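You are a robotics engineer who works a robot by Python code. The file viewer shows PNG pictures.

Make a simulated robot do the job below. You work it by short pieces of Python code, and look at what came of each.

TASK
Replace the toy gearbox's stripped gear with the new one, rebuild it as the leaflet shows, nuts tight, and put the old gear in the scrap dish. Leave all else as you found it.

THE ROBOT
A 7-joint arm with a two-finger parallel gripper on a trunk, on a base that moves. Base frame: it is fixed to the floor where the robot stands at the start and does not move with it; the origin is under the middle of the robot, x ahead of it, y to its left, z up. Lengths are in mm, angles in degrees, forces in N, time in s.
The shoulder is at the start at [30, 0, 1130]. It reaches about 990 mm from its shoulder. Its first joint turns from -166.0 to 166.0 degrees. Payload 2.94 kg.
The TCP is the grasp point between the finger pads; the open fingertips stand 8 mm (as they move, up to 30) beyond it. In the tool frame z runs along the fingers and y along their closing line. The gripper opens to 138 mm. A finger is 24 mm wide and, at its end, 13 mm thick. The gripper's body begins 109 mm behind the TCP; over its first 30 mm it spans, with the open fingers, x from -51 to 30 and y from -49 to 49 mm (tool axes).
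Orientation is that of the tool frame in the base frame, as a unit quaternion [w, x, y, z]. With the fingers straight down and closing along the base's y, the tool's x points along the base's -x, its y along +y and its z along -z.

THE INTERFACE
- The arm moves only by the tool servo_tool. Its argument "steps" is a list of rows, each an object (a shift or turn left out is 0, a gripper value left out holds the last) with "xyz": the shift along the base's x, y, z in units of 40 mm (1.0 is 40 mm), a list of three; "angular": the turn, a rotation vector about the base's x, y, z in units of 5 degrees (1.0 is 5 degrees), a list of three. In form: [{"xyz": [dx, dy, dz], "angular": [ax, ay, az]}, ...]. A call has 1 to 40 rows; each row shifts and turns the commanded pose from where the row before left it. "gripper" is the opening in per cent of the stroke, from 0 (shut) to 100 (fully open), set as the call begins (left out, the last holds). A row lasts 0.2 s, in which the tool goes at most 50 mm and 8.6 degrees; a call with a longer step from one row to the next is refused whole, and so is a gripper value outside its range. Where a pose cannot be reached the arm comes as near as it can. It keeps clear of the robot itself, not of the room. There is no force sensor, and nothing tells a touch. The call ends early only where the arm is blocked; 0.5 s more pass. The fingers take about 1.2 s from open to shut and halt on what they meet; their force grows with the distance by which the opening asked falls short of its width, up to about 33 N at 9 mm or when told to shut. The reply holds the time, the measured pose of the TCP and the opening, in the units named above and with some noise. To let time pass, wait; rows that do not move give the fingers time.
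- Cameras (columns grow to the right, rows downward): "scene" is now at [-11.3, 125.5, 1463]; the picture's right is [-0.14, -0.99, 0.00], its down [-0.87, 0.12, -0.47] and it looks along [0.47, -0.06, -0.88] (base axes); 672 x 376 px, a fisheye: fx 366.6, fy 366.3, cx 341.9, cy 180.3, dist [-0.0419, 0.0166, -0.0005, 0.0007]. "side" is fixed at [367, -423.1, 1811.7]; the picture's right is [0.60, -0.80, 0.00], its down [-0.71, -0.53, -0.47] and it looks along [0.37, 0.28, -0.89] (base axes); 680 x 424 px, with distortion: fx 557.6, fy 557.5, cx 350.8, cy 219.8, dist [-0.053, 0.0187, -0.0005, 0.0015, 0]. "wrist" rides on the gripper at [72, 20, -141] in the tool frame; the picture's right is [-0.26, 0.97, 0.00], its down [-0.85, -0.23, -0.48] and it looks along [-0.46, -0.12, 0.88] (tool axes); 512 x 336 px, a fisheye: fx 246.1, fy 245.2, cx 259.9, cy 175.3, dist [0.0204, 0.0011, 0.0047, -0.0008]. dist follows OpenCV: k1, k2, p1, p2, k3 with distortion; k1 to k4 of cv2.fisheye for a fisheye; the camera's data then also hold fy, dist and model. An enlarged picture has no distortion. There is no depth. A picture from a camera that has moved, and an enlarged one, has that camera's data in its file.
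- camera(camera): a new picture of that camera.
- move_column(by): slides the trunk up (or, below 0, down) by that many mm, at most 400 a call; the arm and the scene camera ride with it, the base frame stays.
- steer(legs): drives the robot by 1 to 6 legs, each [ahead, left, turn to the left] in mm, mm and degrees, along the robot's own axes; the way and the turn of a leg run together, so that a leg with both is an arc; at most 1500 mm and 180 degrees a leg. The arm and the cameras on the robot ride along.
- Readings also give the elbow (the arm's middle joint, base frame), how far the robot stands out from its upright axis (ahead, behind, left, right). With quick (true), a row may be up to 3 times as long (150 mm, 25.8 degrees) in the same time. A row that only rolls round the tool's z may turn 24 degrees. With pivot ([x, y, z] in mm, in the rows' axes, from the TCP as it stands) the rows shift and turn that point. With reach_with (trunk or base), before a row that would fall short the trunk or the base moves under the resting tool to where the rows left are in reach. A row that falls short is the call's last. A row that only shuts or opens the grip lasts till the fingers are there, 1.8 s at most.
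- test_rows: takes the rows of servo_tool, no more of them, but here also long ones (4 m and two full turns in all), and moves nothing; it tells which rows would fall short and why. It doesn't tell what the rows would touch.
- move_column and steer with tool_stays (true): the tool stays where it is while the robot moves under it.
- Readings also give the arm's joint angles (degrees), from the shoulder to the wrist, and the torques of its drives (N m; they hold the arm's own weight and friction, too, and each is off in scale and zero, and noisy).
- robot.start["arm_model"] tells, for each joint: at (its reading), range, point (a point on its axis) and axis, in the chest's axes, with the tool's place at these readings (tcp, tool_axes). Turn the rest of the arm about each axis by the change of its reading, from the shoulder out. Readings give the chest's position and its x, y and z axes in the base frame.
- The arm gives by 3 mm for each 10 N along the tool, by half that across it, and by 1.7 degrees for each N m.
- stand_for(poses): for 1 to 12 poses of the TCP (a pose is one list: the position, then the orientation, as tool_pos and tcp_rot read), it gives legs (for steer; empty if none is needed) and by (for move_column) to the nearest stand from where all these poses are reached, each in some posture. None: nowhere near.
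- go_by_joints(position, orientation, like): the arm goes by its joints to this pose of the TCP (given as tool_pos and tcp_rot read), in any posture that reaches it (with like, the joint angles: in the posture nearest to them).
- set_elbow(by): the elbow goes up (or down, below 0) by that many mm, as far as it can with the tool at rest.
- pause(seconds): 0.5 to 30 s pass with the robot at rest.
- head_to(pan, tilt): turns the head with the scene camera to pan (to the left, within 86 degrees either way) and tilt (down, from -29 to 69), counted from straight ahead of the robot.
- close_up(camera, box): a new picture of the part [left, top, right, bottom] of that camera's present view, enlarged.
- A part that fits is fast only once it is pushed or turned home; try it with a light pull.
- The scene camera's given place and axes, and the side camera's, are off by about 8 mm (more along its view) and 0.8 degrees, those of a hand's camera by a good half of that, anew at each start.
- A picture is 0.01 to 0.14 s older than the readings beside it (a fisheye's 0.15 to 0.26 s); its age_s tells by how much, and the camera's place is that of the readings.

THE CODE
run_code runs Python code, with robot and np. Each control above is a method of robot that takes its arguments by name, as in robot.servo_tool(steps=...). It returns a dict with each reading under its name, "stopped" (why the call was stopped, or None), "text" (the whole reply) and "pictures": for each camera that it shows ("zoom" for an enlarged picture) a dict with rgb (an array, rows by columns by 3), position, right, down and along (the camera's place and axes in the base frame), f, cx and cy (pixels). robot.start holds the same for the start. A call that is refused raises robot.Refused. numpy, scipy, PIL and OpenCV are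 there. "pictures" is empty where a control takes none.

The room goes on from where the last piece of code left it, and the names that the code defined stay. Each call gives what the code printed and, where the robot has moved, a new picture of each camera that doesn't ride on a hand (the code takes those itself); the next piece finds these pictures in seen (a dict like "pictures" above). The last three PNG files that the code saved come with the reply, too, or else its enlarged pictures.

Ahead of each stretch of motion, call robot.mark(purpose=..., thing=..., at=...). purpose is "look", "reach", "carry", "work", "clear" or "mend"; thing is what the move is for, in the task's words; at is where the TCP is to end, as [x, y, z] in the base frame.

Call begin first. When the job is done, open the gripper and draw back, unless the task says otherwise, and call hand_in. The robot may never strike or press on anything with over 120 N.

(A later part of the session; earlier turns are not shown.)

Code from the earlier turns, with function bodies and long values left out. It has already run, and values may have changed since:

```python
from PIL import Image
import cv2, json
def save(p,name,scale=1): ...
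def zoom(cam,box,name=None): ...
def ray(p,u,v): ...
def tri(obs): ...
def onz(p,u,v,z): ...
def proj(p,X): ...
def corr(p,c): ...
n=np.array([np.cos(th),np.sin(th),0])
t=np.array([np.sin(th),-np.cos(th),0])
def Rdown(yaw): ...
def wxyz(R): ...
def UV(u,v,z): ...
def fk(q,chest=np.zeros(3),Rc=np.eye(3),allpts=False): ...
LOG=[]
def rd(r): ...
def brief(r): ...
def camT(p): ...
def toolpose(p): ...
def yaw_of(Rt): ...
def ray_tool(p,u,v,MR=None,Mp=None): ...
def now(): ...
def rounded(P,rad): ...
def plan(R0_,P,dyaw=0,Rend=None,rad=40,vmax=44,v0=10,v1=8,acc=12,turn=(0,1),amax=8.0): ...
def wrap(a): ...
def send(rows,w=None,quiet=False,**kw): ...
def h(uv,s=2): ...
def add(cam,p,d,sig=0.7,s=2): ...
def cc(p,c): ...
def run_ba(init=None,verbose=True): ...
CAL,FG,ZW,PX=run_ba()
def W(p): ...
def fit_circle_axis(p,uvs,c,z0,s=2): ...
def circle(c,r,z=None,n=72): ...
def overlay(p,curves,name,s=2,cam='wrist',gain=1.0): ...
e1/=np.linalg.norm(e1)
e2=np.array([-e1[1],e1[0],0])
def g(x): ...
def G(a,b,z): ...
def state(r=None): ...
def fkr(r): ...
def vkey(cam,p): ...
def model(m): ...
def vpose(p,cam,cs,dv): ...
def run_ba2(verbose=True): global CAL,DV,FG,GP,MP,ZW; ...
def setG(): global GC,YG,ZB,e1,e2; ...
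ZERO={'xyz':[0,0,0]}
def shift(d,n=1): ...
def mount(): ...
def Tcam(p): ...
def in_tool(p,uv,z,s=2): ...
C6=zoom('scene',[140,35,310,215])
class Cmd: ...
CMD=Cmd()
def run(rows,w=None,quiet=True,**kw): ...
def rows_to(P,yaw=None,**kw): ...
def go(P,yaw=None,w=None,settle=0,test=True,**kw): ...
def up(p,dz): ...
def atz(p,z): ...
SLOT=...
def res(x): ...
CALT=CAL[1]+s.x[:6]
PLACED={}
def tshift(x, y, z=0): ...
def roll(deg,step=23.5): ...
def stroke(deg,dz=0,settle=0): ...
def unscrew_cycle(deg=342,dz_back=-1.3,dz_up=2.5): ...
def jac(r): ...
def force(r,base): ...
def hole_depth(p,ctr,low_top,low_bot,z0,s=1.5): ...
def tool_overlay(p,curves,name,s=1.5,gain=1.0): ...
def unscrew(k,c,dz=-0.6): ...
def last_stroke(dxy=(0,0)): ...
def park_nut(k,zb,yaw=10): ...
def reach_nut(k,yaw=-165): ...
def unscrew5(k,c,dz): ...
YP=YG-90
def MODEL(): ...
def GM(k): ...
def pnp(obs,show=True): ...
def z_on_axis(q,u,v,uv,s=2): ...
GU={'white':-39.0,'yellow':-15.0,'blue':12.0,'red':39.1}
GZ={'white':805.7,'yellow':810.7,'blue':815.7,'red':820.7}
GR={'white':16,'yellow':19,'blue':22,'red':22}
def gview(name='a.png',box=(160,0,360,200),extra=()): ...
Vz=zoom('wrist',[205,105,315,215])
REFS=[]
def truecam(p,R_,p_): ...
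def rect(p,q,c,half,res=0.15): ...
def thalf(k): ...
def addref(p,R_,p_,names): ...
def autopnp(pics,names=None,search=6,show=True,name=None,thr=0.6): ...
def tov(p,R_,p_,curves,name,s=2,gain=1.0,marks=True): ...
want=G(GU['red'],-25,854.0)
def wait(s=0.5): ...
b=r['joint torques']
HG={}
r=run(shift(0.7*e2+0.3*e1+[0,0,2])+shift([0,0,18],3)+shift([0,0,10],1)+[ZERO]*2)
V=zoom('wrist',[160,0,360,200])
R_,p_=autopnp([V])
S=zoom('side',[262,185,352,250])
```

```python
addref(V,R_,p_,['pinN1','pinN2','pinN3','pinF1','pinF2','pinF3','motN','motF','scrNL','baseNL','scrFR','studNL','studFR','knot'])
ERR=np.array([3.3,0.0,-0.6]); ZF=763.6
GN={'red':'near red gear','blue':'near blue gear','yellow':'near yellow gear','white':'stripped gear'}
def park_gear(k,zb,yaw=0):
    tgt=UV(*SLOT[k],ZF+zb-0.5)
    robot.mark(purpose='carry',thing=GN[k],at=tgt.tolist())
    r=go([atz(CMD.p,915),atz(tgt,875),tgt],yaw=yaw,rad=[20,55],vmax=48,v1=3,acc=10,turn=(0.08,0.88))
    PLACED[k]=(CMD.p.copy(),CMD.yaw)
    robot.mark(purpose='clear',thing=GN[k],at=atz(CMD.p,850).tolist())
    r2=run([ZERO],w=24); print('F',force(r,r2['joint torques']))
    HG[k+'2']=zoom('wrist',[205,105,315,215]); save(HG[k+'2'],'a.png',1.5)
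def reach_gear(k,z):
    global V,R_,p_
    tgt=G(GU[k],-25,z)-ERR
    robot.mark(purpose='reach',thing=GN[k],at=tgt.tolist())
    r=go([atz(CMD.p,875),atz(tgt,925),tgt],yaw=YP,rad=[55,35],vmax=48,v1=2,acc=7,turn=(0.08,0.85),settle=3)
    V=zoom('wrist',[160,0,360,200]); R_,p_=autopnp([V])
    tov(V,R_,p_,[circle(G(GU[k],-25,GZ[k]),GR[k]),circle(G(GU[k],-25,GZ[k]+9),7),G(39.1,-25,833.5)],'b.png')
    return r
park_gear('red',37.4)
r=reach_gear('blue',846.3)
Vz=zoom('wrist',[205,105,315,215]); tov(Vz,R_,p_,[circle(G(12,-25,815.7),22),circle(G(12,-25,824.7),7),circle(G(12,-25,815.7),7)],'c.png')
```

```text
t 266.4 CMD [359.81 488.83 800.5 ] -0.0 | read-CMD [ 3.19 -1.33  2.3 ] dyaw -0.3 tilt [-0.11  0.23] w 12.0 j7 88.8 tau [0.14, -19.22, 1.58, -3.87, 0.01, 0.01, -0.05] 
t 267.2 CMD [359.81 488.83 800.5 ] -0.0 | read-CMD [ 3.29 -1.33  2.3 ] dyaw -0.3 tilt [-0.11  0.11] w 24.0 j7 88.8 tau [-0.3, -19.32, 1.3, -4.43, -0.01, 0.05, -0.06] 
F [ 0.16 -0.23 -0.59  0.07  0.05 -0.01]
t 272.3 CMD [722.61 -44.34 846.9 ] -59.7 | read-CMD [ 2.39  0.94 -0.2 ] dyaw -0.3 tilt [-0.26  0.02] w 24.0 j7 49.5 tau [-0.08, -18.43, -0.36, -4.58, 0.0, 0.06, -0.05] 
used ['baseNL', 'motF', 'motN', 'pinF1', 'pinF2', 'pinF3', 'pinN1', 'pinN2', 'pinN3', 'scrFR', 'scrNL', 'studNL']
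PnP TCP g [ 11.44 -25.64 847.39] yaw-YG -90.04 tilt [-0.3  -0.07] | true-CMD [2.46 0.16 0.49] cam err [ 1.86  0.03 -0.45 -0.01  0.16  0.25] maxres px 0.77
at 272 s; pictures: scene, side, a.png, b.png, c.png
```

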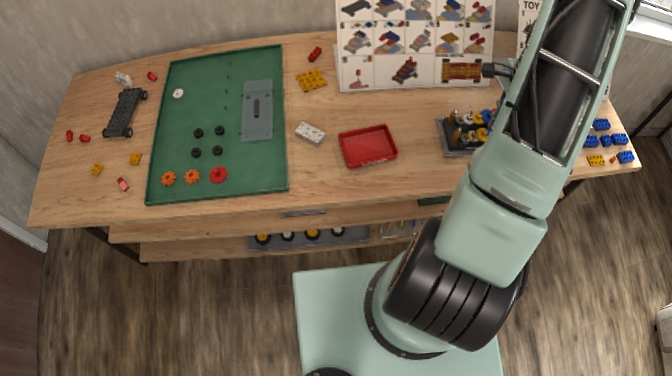

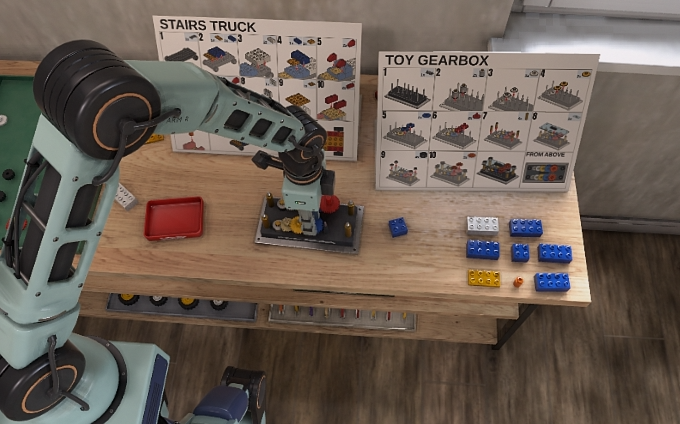

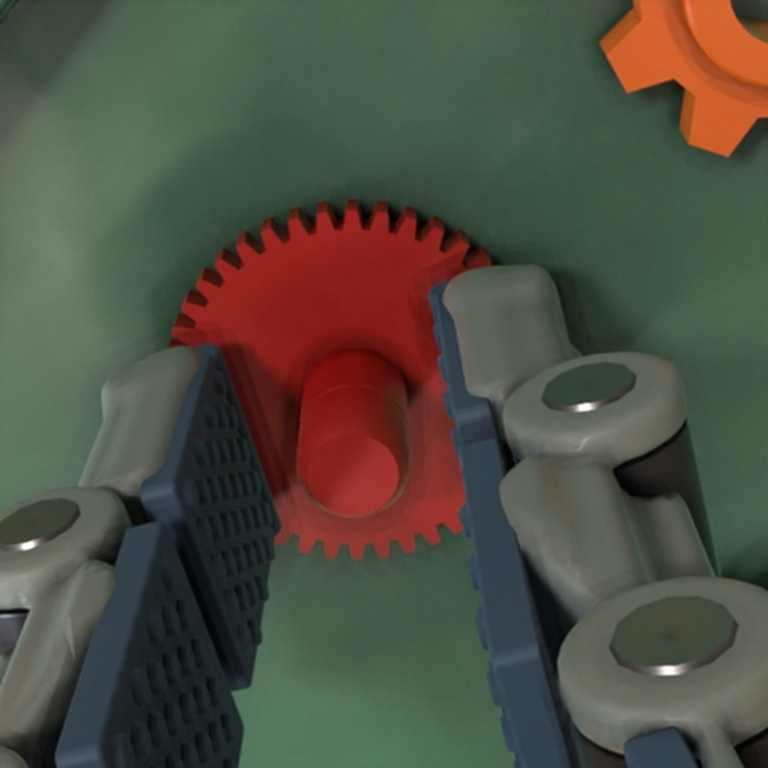

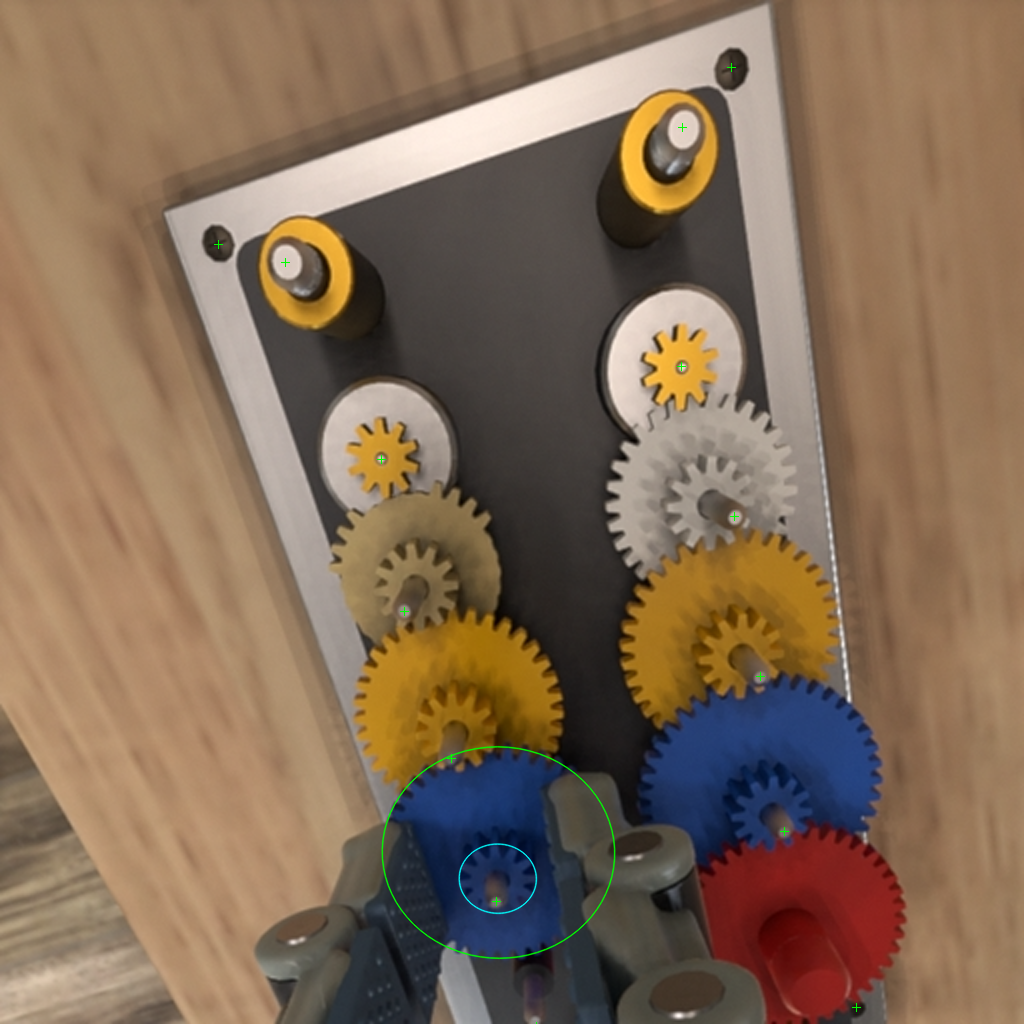

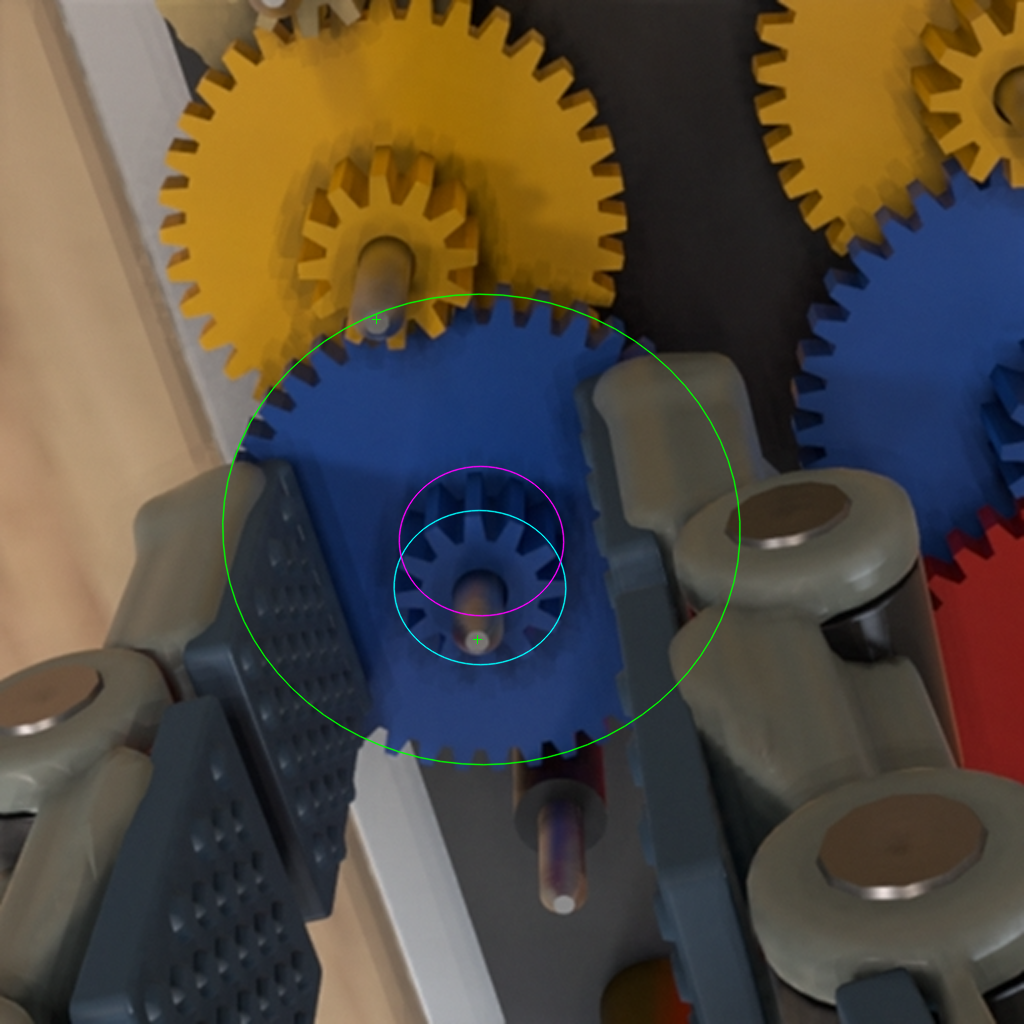

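```python
addref(V,R_,p_,['pinN1','pinN2','pinN3','pinF1','pinF2','pinF3','motN','motF','scrNL','baseNL','scrFL','baseFL','studNL','studFL'])
print('pin4',z_on_axis(truecam(Vz,R_,p_),39.1,-25,(564,905)),'post top',z_on_axis(truecam(Vz,R_,p_),39.1,-25,(559,814)))
GZ={'white':806.5,'yellow':811.5,'blue':816.5,'red':821.5}
def lift_gear(k,z,dz):
    global V,R_,p_
    want=G(GU[k],-25,z); d=want-p_
    if np.linalg.norm(d)>0.6: b=run(shift(d))['joint torques']
    else: b=LOG[-1]['joint torques']
    r=run([ZERO],w=0); print('F',force(r,b))
    HG[k+'0']=zoom('wrist',[205,105,315,215])
    V=zoom('wrist',[160,0,360,200]); R_,p_=autopnp([V]); HG[k+'_pose']=(R_,p_)
    robot.mark(purpose='carry',thing=GN[k],at=(UV(*SLOT[k],800) if k in SLOT else DISH).tolist())
    r=run(shift([0,0,2])+shift([0,0,dz-12],int(np.ceil((dz-12)/7)))+shift([0,0,10],1)); print('F',force(r,b))
    HG[k+'1']=zoom('wrist',[205,105,315,215])
    Image.fromarray(np.hstack([HG[k+'0']['rgb'],HG[k+'1']['rgb']])).resize((1536,768),Image.LANCZOS).save('a.png')
lift_gear('blue',846.3,34)
```

```text
pin4 (np.float64(831.9), np.float64(0.9)) post top (np.float64(817.5), np.float64(1.8))
t 272.7 CMD [723.45 -44.5  845.81] -59.7 | read-CMD [ 0.55 -0.1   1.39] dyaw -0.3 tilt [-0.16 -0.04] w 24.0 j7 49.4 tau [0.42, -16.8, -0.54, -4.76, 0.02, 0.04, -0.08] 
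t 273.4 CMD [723.45 -44.5  845.81] -59.7 | read-CMD [ 0.95 -0.2   1.19] dyaw -0.3 tilt [-0.16 -0.04] w 10.5 j7 49.4 tau [0.29, -17.61, -0.8, -4.34, -0.02, 0.12, -0.09] 
F [-0.67  0.01  1.35 -0.03 -0.05  0.01]
used ['baseNL', 'motF', 'motN', 'pinF1', 'pinF2', 'pinF3', 'pinN1', 'pinN2', 'pinN3', 'scrFL', 'scrFR', 'scrNL', 'studFL', 'studNL']
PnP TCP g [ 12.34 -25.38 847.02] yaw-YG -90.09 tilt [-0.2  -0.07] | true-CMD [ 2.31 -0.32  1.21] cam err [ 1.57 -0.07  0.3   0.05  0.13  0.28] maxres px 0.34
t 275.1 CMD [723.45 -44.5  879.81] -59.7 | read-CMD [2.05 1.1  0.79] dyaw -0.3 tilt [-0.16 -0.04] w 10.5 j7 49.7 tau [-0.4, -17.78, -0.61, -4.76, -0.02, 0.08, -0.1] 
F [-0.29  0.75  1.74 -0.12 -0.03  0.04]
at 275 s; pictures: scene, side, a.png
```

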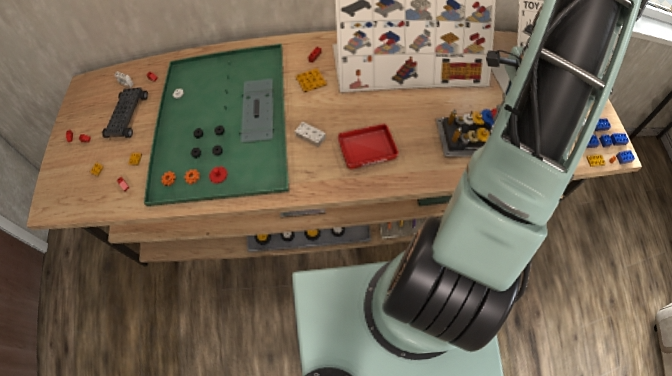

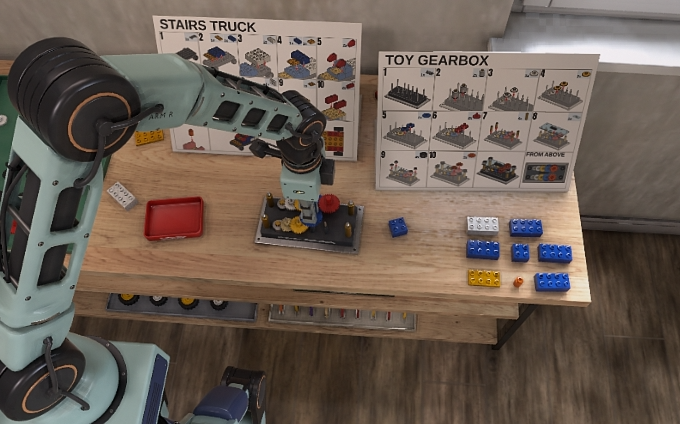

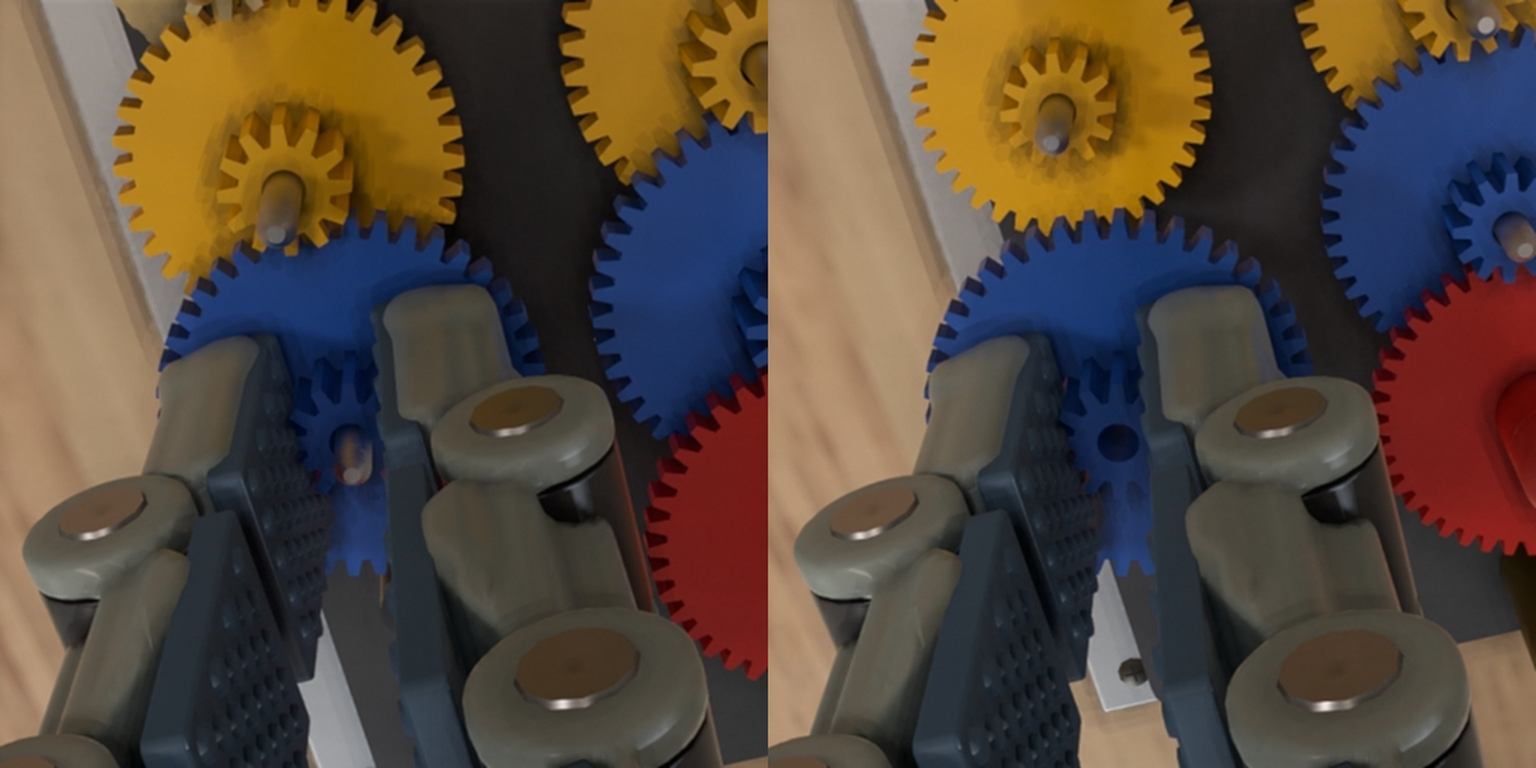

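```python
ZF=762.0; ERR=np.array([2.4,0,0.9])
park_gear('blue',34.5)
r=reach_gear('yellow',841.5)
Vz=zoom('wrist',[205,105,315,215]); tov(Vz,R_,p_,[circle(G(-15,-25,811.5),19),circle(G(-15,-25,820.5),7),circle(G(-15,-25,811.5),7)],'b.png',s=1.5)
```

```text
t 279.0 CMD [390.31 441.86 796.  ] -0.0 | read-CMD [1.29 0.74 0.9 ] dyaw -0.6 tilt [-0.11  0.  ] w 10.5 j7 84.3 tau [0.35, -15.86, 1.04, -3.92, 0.07, -0.19, -0.07] 
t 279.6 CMD [390.31 441.86 796.  ] -0.0 | read-CMD [1.19 1.34 0.4 ] dyaw -0.2 tilt [0.   0.11] w 23.7 j7 84.1 tau [-0.96, -15.96, 0.96, -2.51, 0.17, 0.09, -0.01] 
F [ 1.94  1.17 -0.39 -0.03  0.16  0.03]
t 284.3 CMD [709.9  -21.02 840.6 ] -59.7 | read-CMD [ 0.7  -0.08  1.2 ] dyaw -0.4 tilt [-0.16 -0.04] w 23.7 j7 52.7 tau [-0.36, -17.37, -0.53, -3.97, 0.04, 0.07, -0.09] 
used ['baseFL', 'baseNL', 'motF', 'motN', 'pinF1', 'pinF2', 'pinF3', 'pinN2', 'scrFL', 'scrNL', 'studFL', 'studNL']
PnP TCP g [-14.19 -24.79 841.78] yaw-YG -90.09 tilt [-0.25 -0.05] | true-CMD [ 2.99 -0.6   1.18] cam err [ 0.17 -0.54 -1.28  0.02  0.13  0.32] maxres px 1.12
at 284 s; pictures: scene, side, a.png, b.png
```

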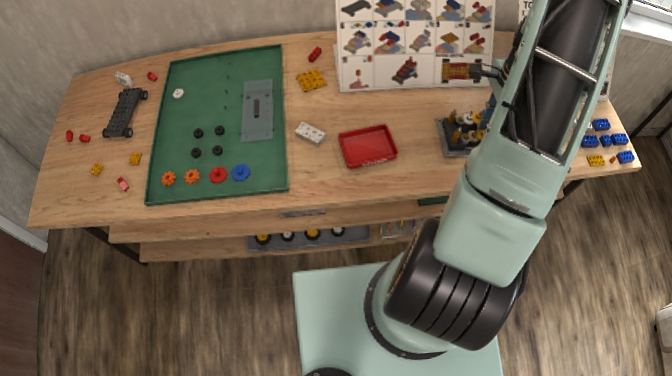

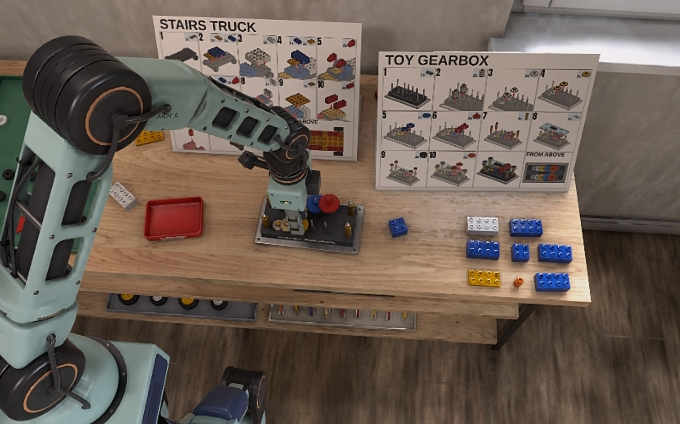

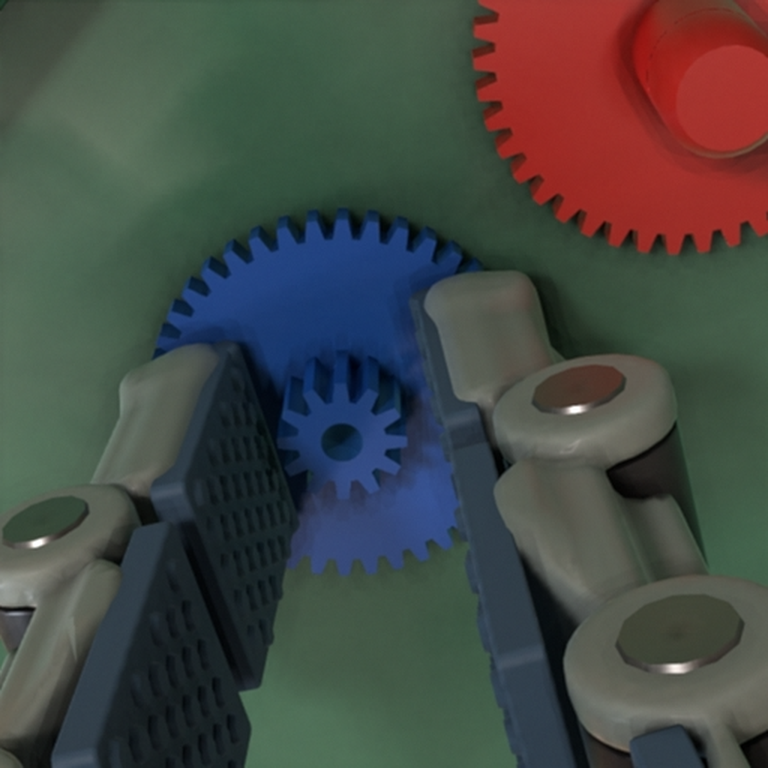

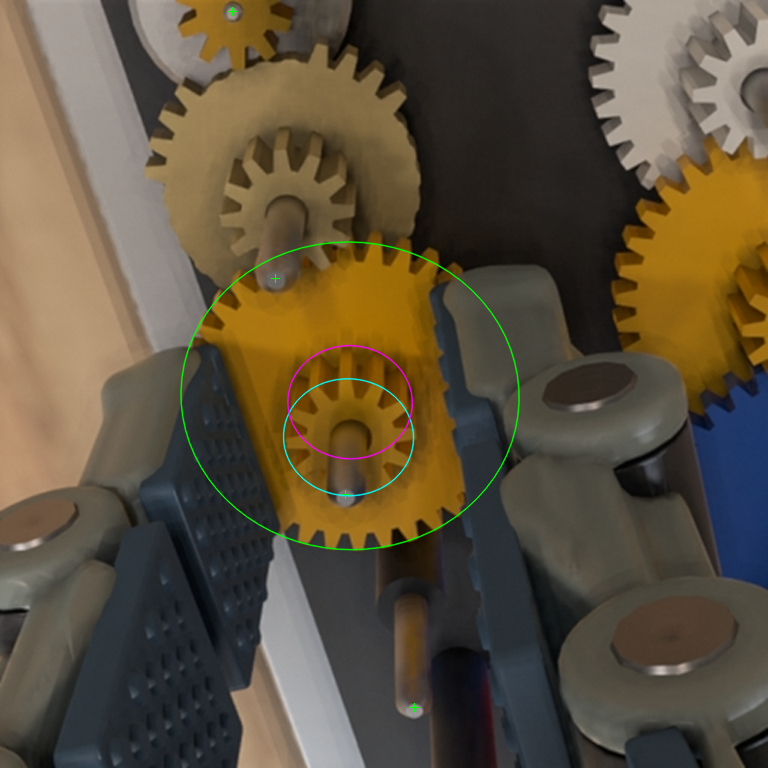

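```python
addref(V,R_,p_,['pinN1','pinN2','pinN3','pinF1','pinF2','pinF3','motN','motF','scrNL','baseNL','scrFL','baseFL','studNL','studFL'])
p_=G(GU['yellow'],-25,841.5)+0*p_   # within 1 mm: no shift
lift_gear('yellow',841.5,39)
```

```text
t 285.3 CMD [709.9  -21.02 840.6 ] -59.7 | read-CMD [ 0.1  -0.28 -0.9 ] dyaw -0.4 tilt [-0.21 -0.14] w 10.8 j7 52.7 tau [-0.52, -17.93, -0.47, -4.26, 0.0, 0.06, -0.03] 
F [ 0.05  0.16  1.21 -0.07  0.01 -0.04]
used ['baseFL', 'baseNL', 'motF', 'motN', 'pinF1', 'pinF2', 'pinF3', 'pinN1', 'pinN2', 'scrFL', 'scrNL', 'studFL', 'studNL']
PnP TCP g [-14.41 -25.02 841.06] yaw-YG -90.12 tilt [-0.2  -0.09] | true-CMD [ 2.68 -0.52  0.46] cam err [-0.84  0.79 -1.29  0.06  0.09  0.22] maxres px 0.3
t 287.0 CMD [709.9  -21.02 879.6 ] -59.7 | read-CMD [ 1.6  -0.38 -0.5 ] dyaw -0.4 tilt [-0.21 -0.14] w 10.8 j7 53.0 tau [-0.09, -17.04, -0.73, -4.66, 0.02, 0.11, -0.11] 
F [ 0.29 -0.42  0.24  0.05  0.07  0.01]
at 287 s; pictures: scene, side, a.png
```

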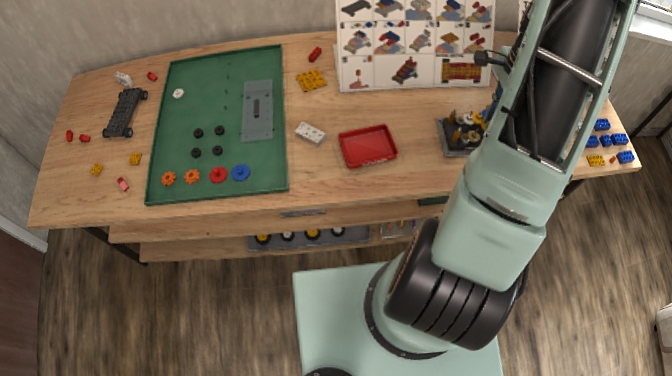

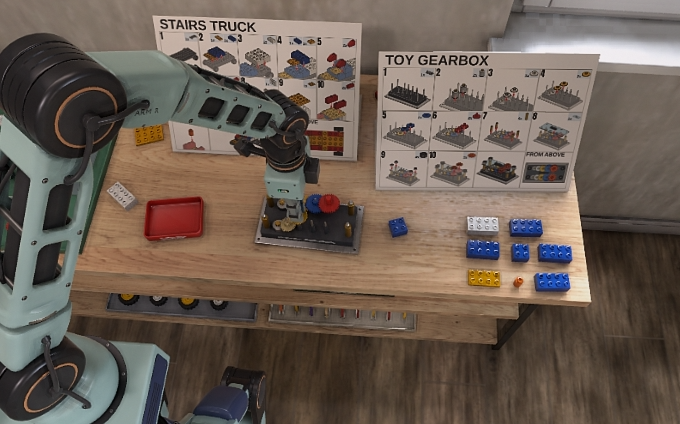

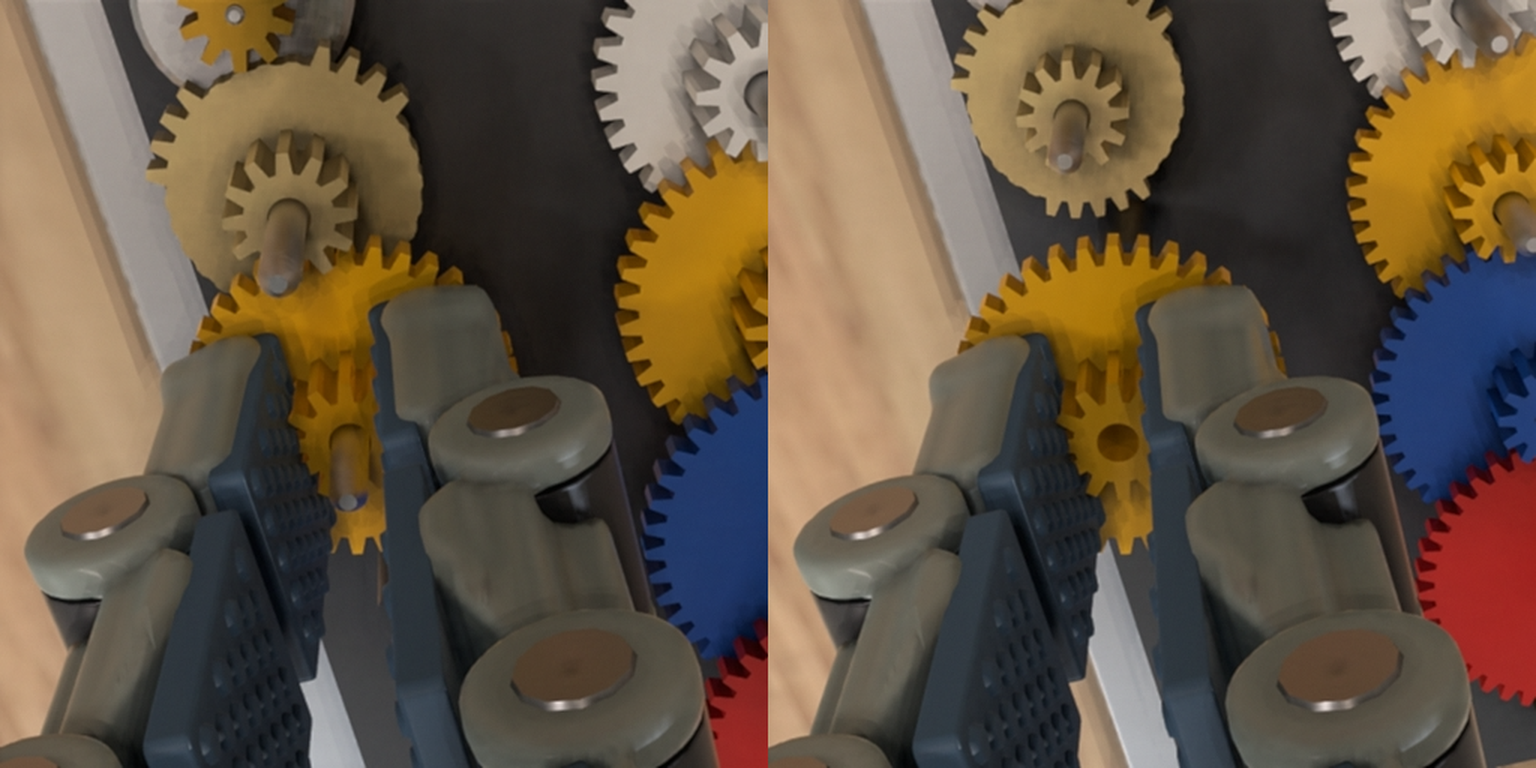

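```python
ZF=762.4; ERR=np.array([2.6,-0.4,0.7])
park_gear('yellow',33.6)
r=reach_gear('white',836.5)
Vz=zoom('wrist',[205,105,315,215]); tov(Vz,R_,p_,[circle(G(-39,-25,806.5),16),circle(G(-39,-25,815.5),7),circle(G(-39,-25,806.5),7)],'c.png',s=1.5)
D1=zoom('side',[135,185,215,250])
```

```text
t 290.6 CMD [421.9  393.22 795.5 ] -0.0 | read-CMD [1.   0.28 1.  ] dyaw -0.2 tilt [-0.23 -0.11] w 10.8 j7 77.6 tau [-0.2, -14.89, 0.87, -2.59, 0.07, -0.46, -0.09] 
t 291.2 CMD [421.9  393.22 795.5 ] -0.0 | read-CMD [-0.1   2.28  1.7 ] dyaw -0.3 tilt [-0.11  0.11] w 23.7 j7 77.8 tau [-0.02, -13.21, 0.33, -1.75, 0.05, 0.03, -0.04] 
F [0.01 1.48 2.35 0.06 0.01 0.04]
t 295.7 CMD [697.6   0.1 835.8] -59.7 | read-CMD [0.8 1.4 0.9] dyaw -0.3 tilt [-0.1   0.06] w 23.7 j7 53.9 tau [-0.17, -17.55, -0.61, -4.15, 0.05, 0.07, -0.04] 
used ['baseFL', 'baseNL', 'motF', 'motN', 'pinF1', 'pinF2', 'pinN1', 'scrFL', 'scrNL', 'studFL', 'studNL']
PnP TCP g [-39.94 -24.76 836.93] yaw-YG -90.1 tilt [-0.04 -0.07] | true-CMD [2.34 0.53 1.13] cam err [ 1.41 -0.04 -0.6   0.02  0.06  0.35] maxres px 0.86
at 296 s; pictures: scene, side, a.png, b.png, c.png
```

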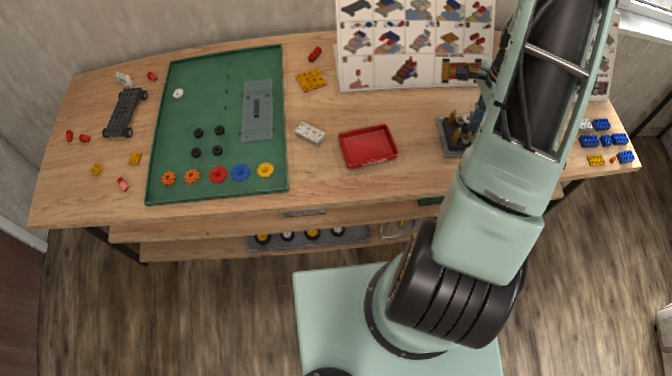

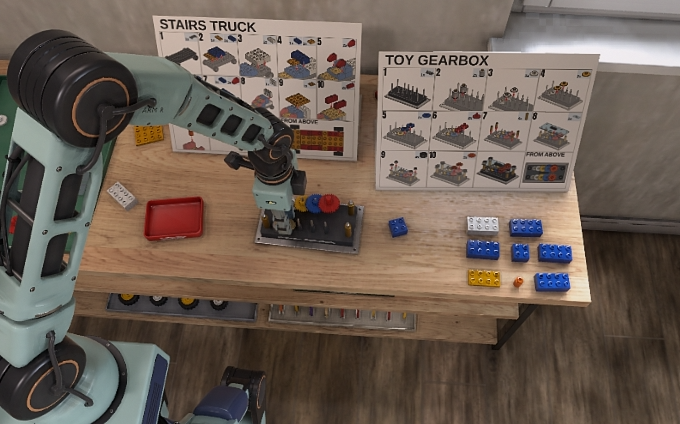

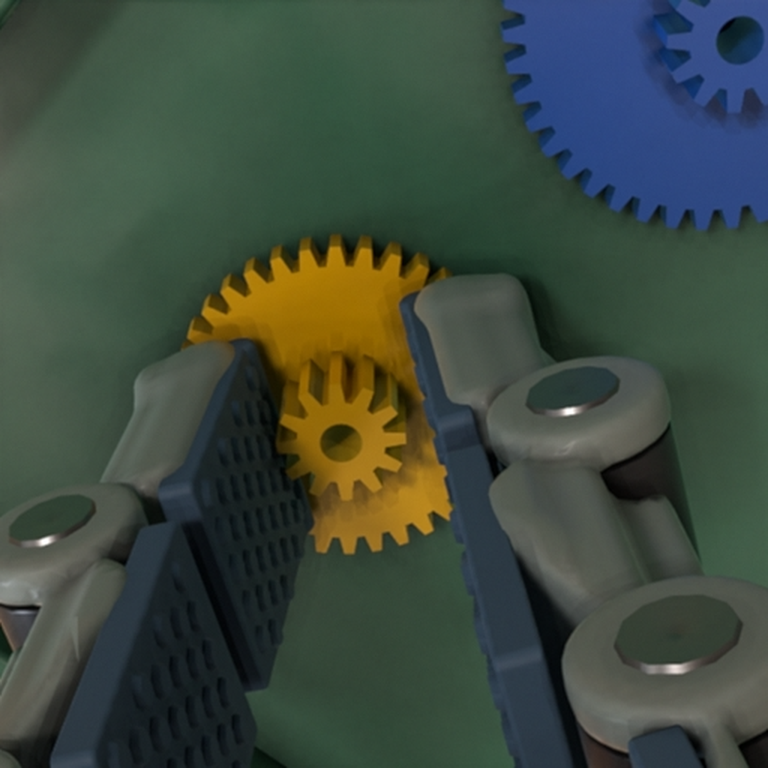

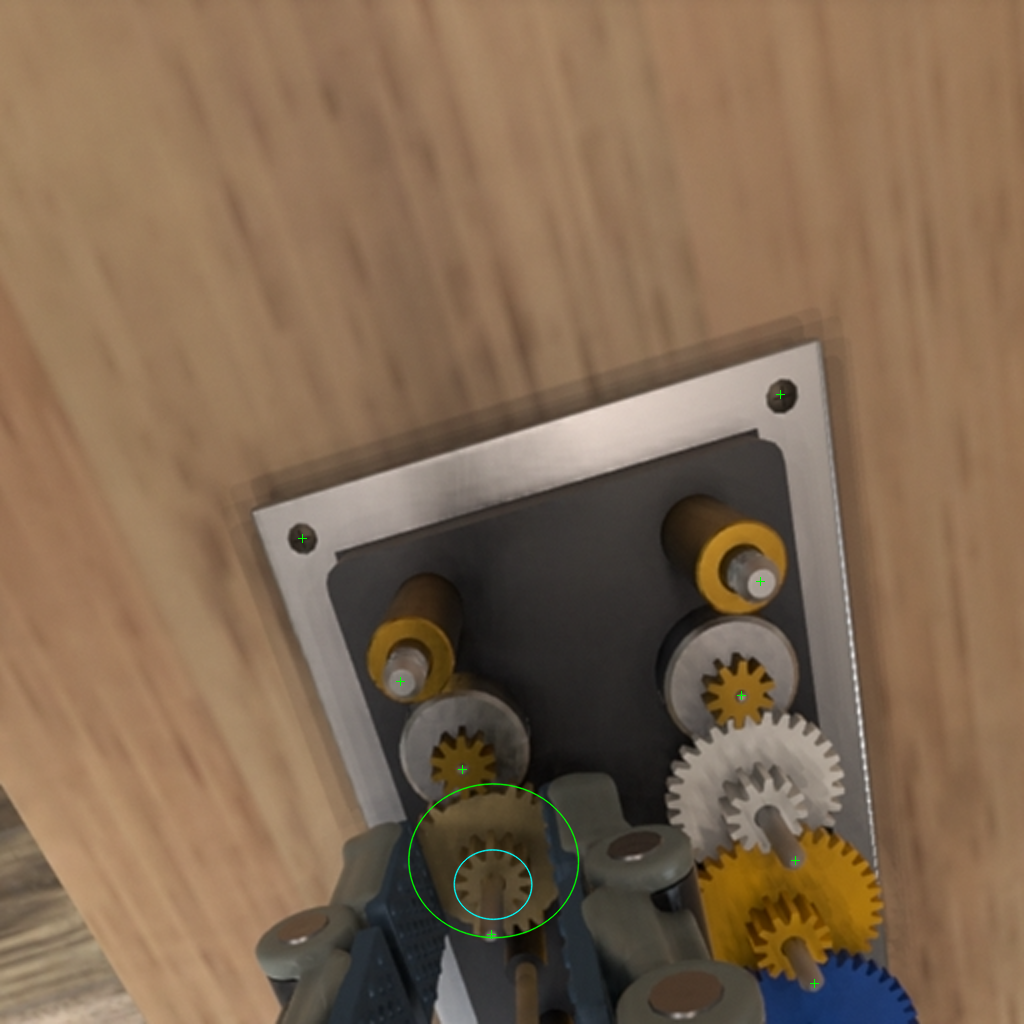

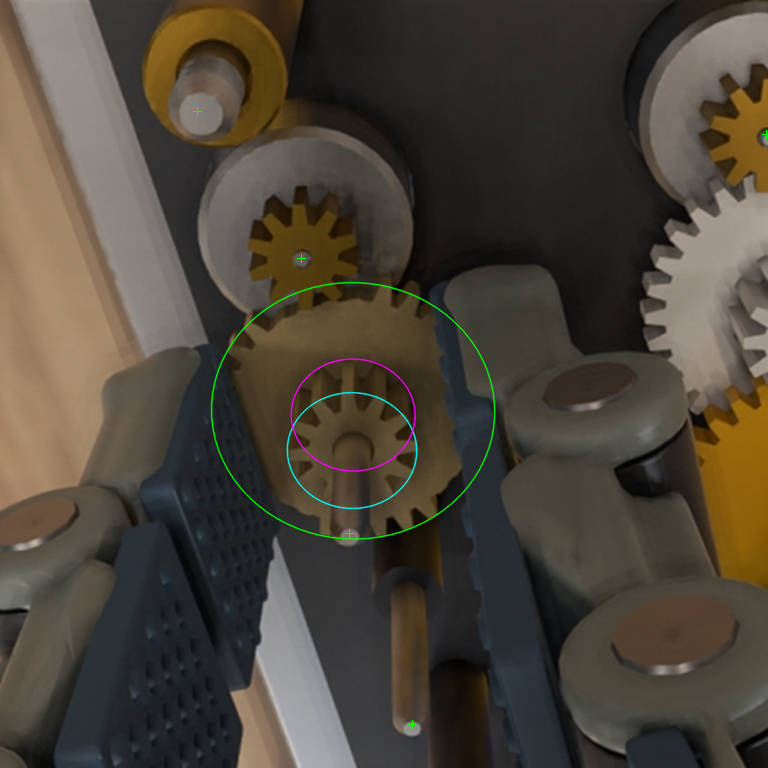

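```python
addref(V,R_,p_,['pinN1','pinF1','pinF2','motN','motF','scrNL','baseNL','scrFL','baseFL','studNL','studFL'])
DISH=np.array([578.8,214,797.])
p_=G(GU['white'],-25,836.5)
lift_gear('white',836.5,44)
V=zoom('wrist',[160,40,360,240]); R_,p_=autopnp([V]); tov(V,R_,p_,[],'b.png')
q=cc(D1,CAL[0]); save(D1,'c.png',1)
print(proj(q,[578.8,214,778]),proj(q,[578.8,214,762]))
```

```text
t 296.5 CMD [697.6   0.1 835.8] -59.7 | read-CMD [0.8 1.4 0.9] dyaw -0.3 tilt [-0.1   0.06] w 10.8 j7 53.9 tau [-0.31, -17.59, -0.98, -4.46, -0.02, 0.03, -0.07] 
F [ 0.24 -0.19  0.26 -0.03  0.02  0.03]
used ['baseFL', 'baseNL', 'motF', 'motN', 'pinF1', 'pinF2', 'pinN1', 'scrFL', 'scrNL', 'studFL', 'studNL']
PnP TCP g [-40.   -24.8  837.09] yaw-YG -90.15 tilt [-0.01 -0.1 ] | true-CMD [2.26 0.56 1.29] cam err [ 1.33 -0.   -0.43 -0.01  0.04  0.3 ] maxres px 0.25
t 298.4 CMD [697.6   0.1 879.8] -59.7 | read-CMD [-0.2  0.8  1. ] dyaw -0.3 tilt [-0.1   0.06] w 10.8 j7 54.4 tau [-0.42, -17.2, -0.55, -4.91, -0.03, 0.18, -0.05] 
F [ 0.15  0.18  0.52 -0.06  0.09  0.02]
used ['baseFL', 'baseNL', 'motF', 'motN', 'pinF1', 'pinF2', 'pinF3', 'scrFL', 'scrNL', 'scrNR', 'studFL', 'studNL']
PnP TCP g [-39.59 -25.29 880.25] yaw-YG -90.1 tilt [ 0.04 -0.06] | true-CMD [ 2.05 -0.04  0.45] cam err [ 1.61  0.27 -0.18 -0.04 -0.02  0.16] maxres px 0.89
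[339.46 208.54] [353.59 231.32]
at 298 s; pictures: scene, side, a.png, b.png, c.png
```

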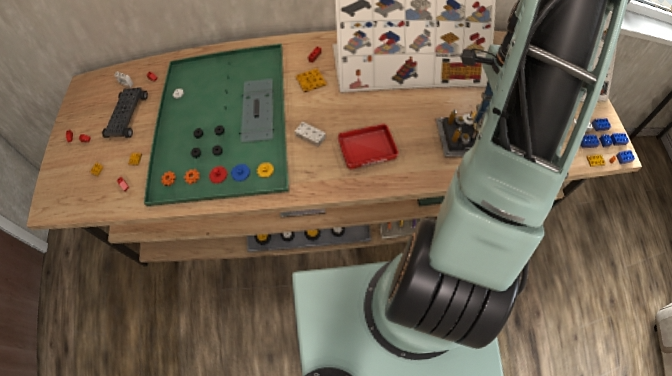

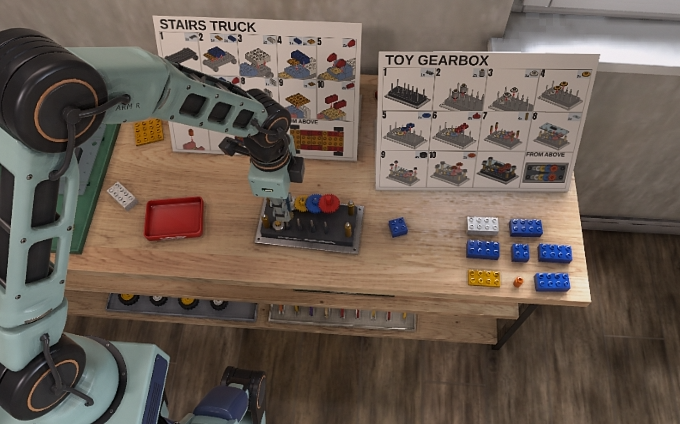

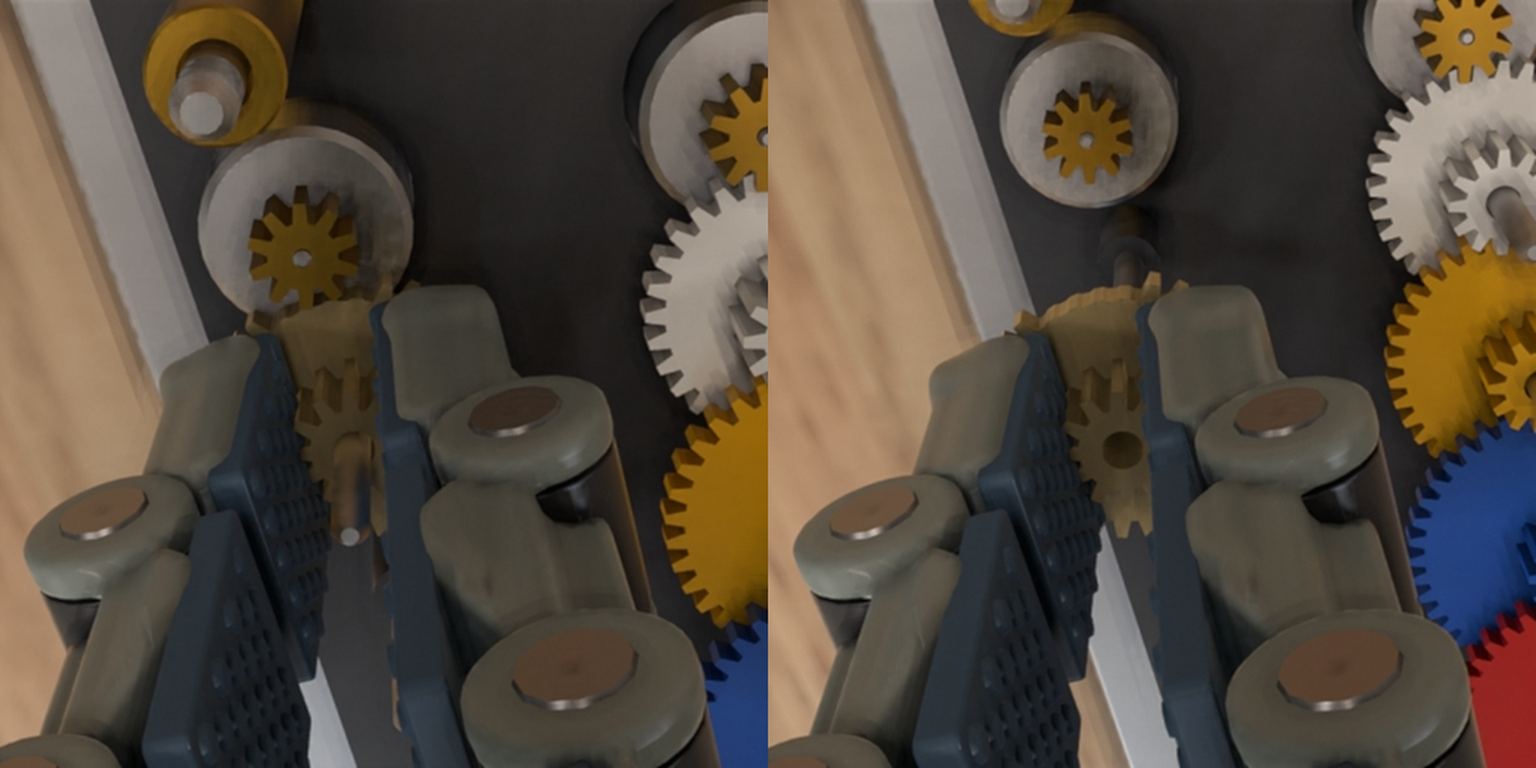

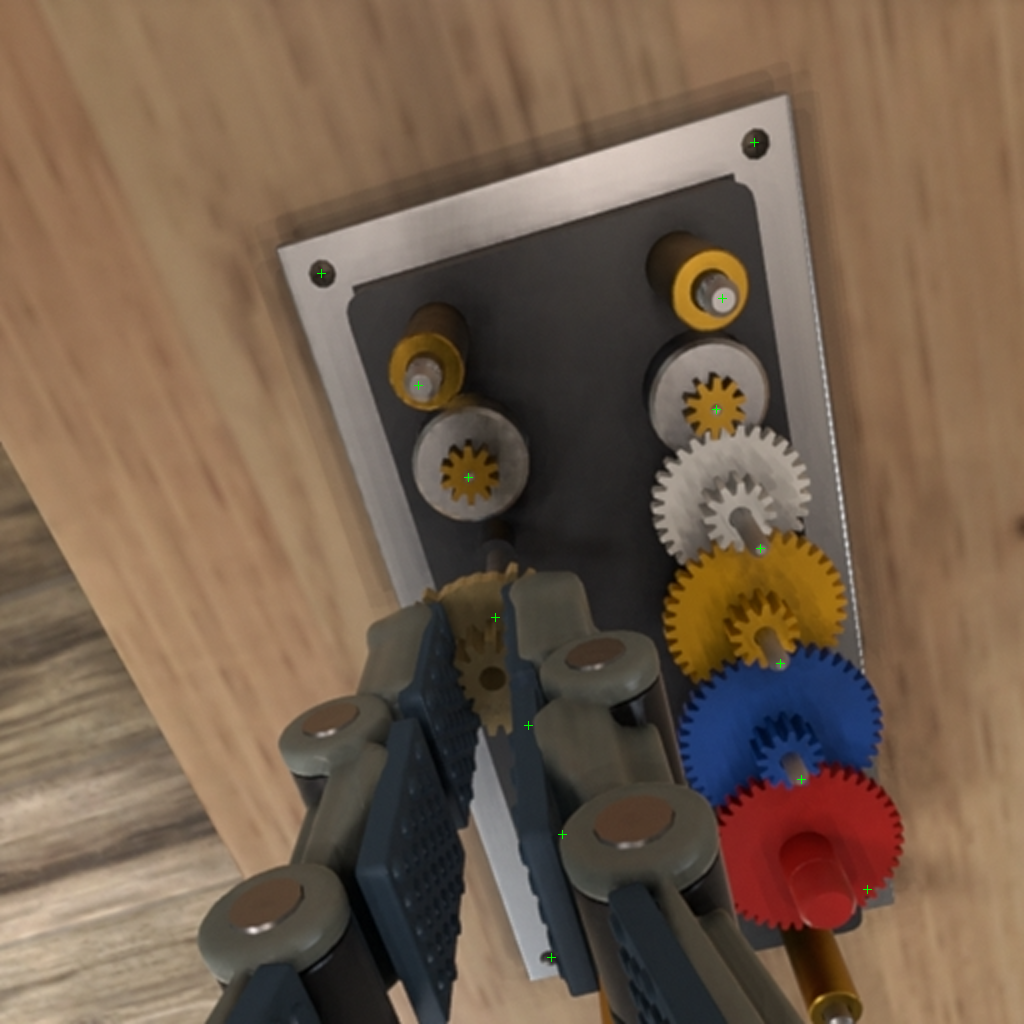

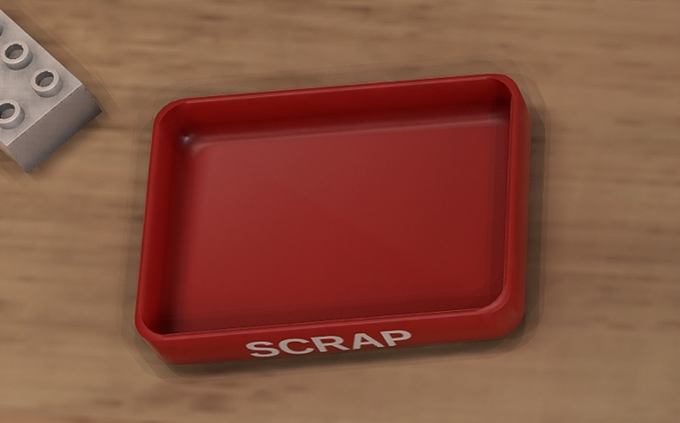

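```python
addref(V,R_,p_,['pinF1','pinF2','pinF3','motN','motF','scrNL','baseNL','scrFL','baseFL','studNL','studFL'])
MOTZ=zoom('wrist',[230,110,290,170]); MOTP=(R_,p_)
tgt=np.array([576.5,215,796.3])
robot.mark(purpose='carry',thing='stripped gear',at=tgt.tolist())
r=go([atz(CMD.p,900),atz(tgt,880),tgt],yaw=-30,rad=[18,50],vmax=44,v1=3,acc=10,turn=(0.1,0.85))
robot.mark(purpose='clear',thing='stripped gear',at=atz(tgt,875).tolist())
r2=run([ZERO],w=26); print('F',force(r,r2['joint torques']))
z=zoom('wrist',[185,85,335,235]); save(z,'a.png',1.5)
r=go([atz(CMD.p,875)],vmax=40,acc=12)
NEW=onz(cc(C6,CALT),*h((398,484)),776.5); print(NEW,NEW@t,NEW@n)
print(robot.stand_for(poses=[list(map(float,up(NEW,21)))+wxyz(Rdown(10)),list(map(float,up(NEW,100)))+wxyz(Rdown(10))])['text'])
save(MOTZ,'b.png',1.5)
```

```text
t 300.9 CMD [576.5 215.  796.3] -30.0 | read-CMD [1.5 1.  2.3] dyaw -0.5 tilt [-0.14 -0.08] w 10.8 j7 65.3 tau [-0.61, -15.19, -0.32, -2.24, -0.03, 0.07, -0.05] 
t 301.5 CMD [576.5 215.  796.3] -30.0 | read-CMD [1.4 1.  2.2] dyaw -0.5 tilt [-0.11  0.03] w 25.8 j7 65.3 tau [-0.28, -15.89, 0.15, -2.92, -0.04, 0.17, 0.0] 
F [-0.03  0.04 -2.52  0.03 -0.05  0.04]
t 302.8 CMD [576.5 215.  875. ] -30.0 | read-CMD [1.3 0.1 2.8] dyaw -0.5 tilt [-0.11  0.03] w 26.0 j7 64.3 tau [0.13, -13.77, 0.18, -4.38, 0.02, 0.16, 0.0] 
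[516.59 751.19 776.5 ] -348.64062162676163 842.378052346609
legs: [[75.0, 375.0, 0.0]]
by: 0.0
at 303 s; pictures: scene, side, a.png, b.png
```

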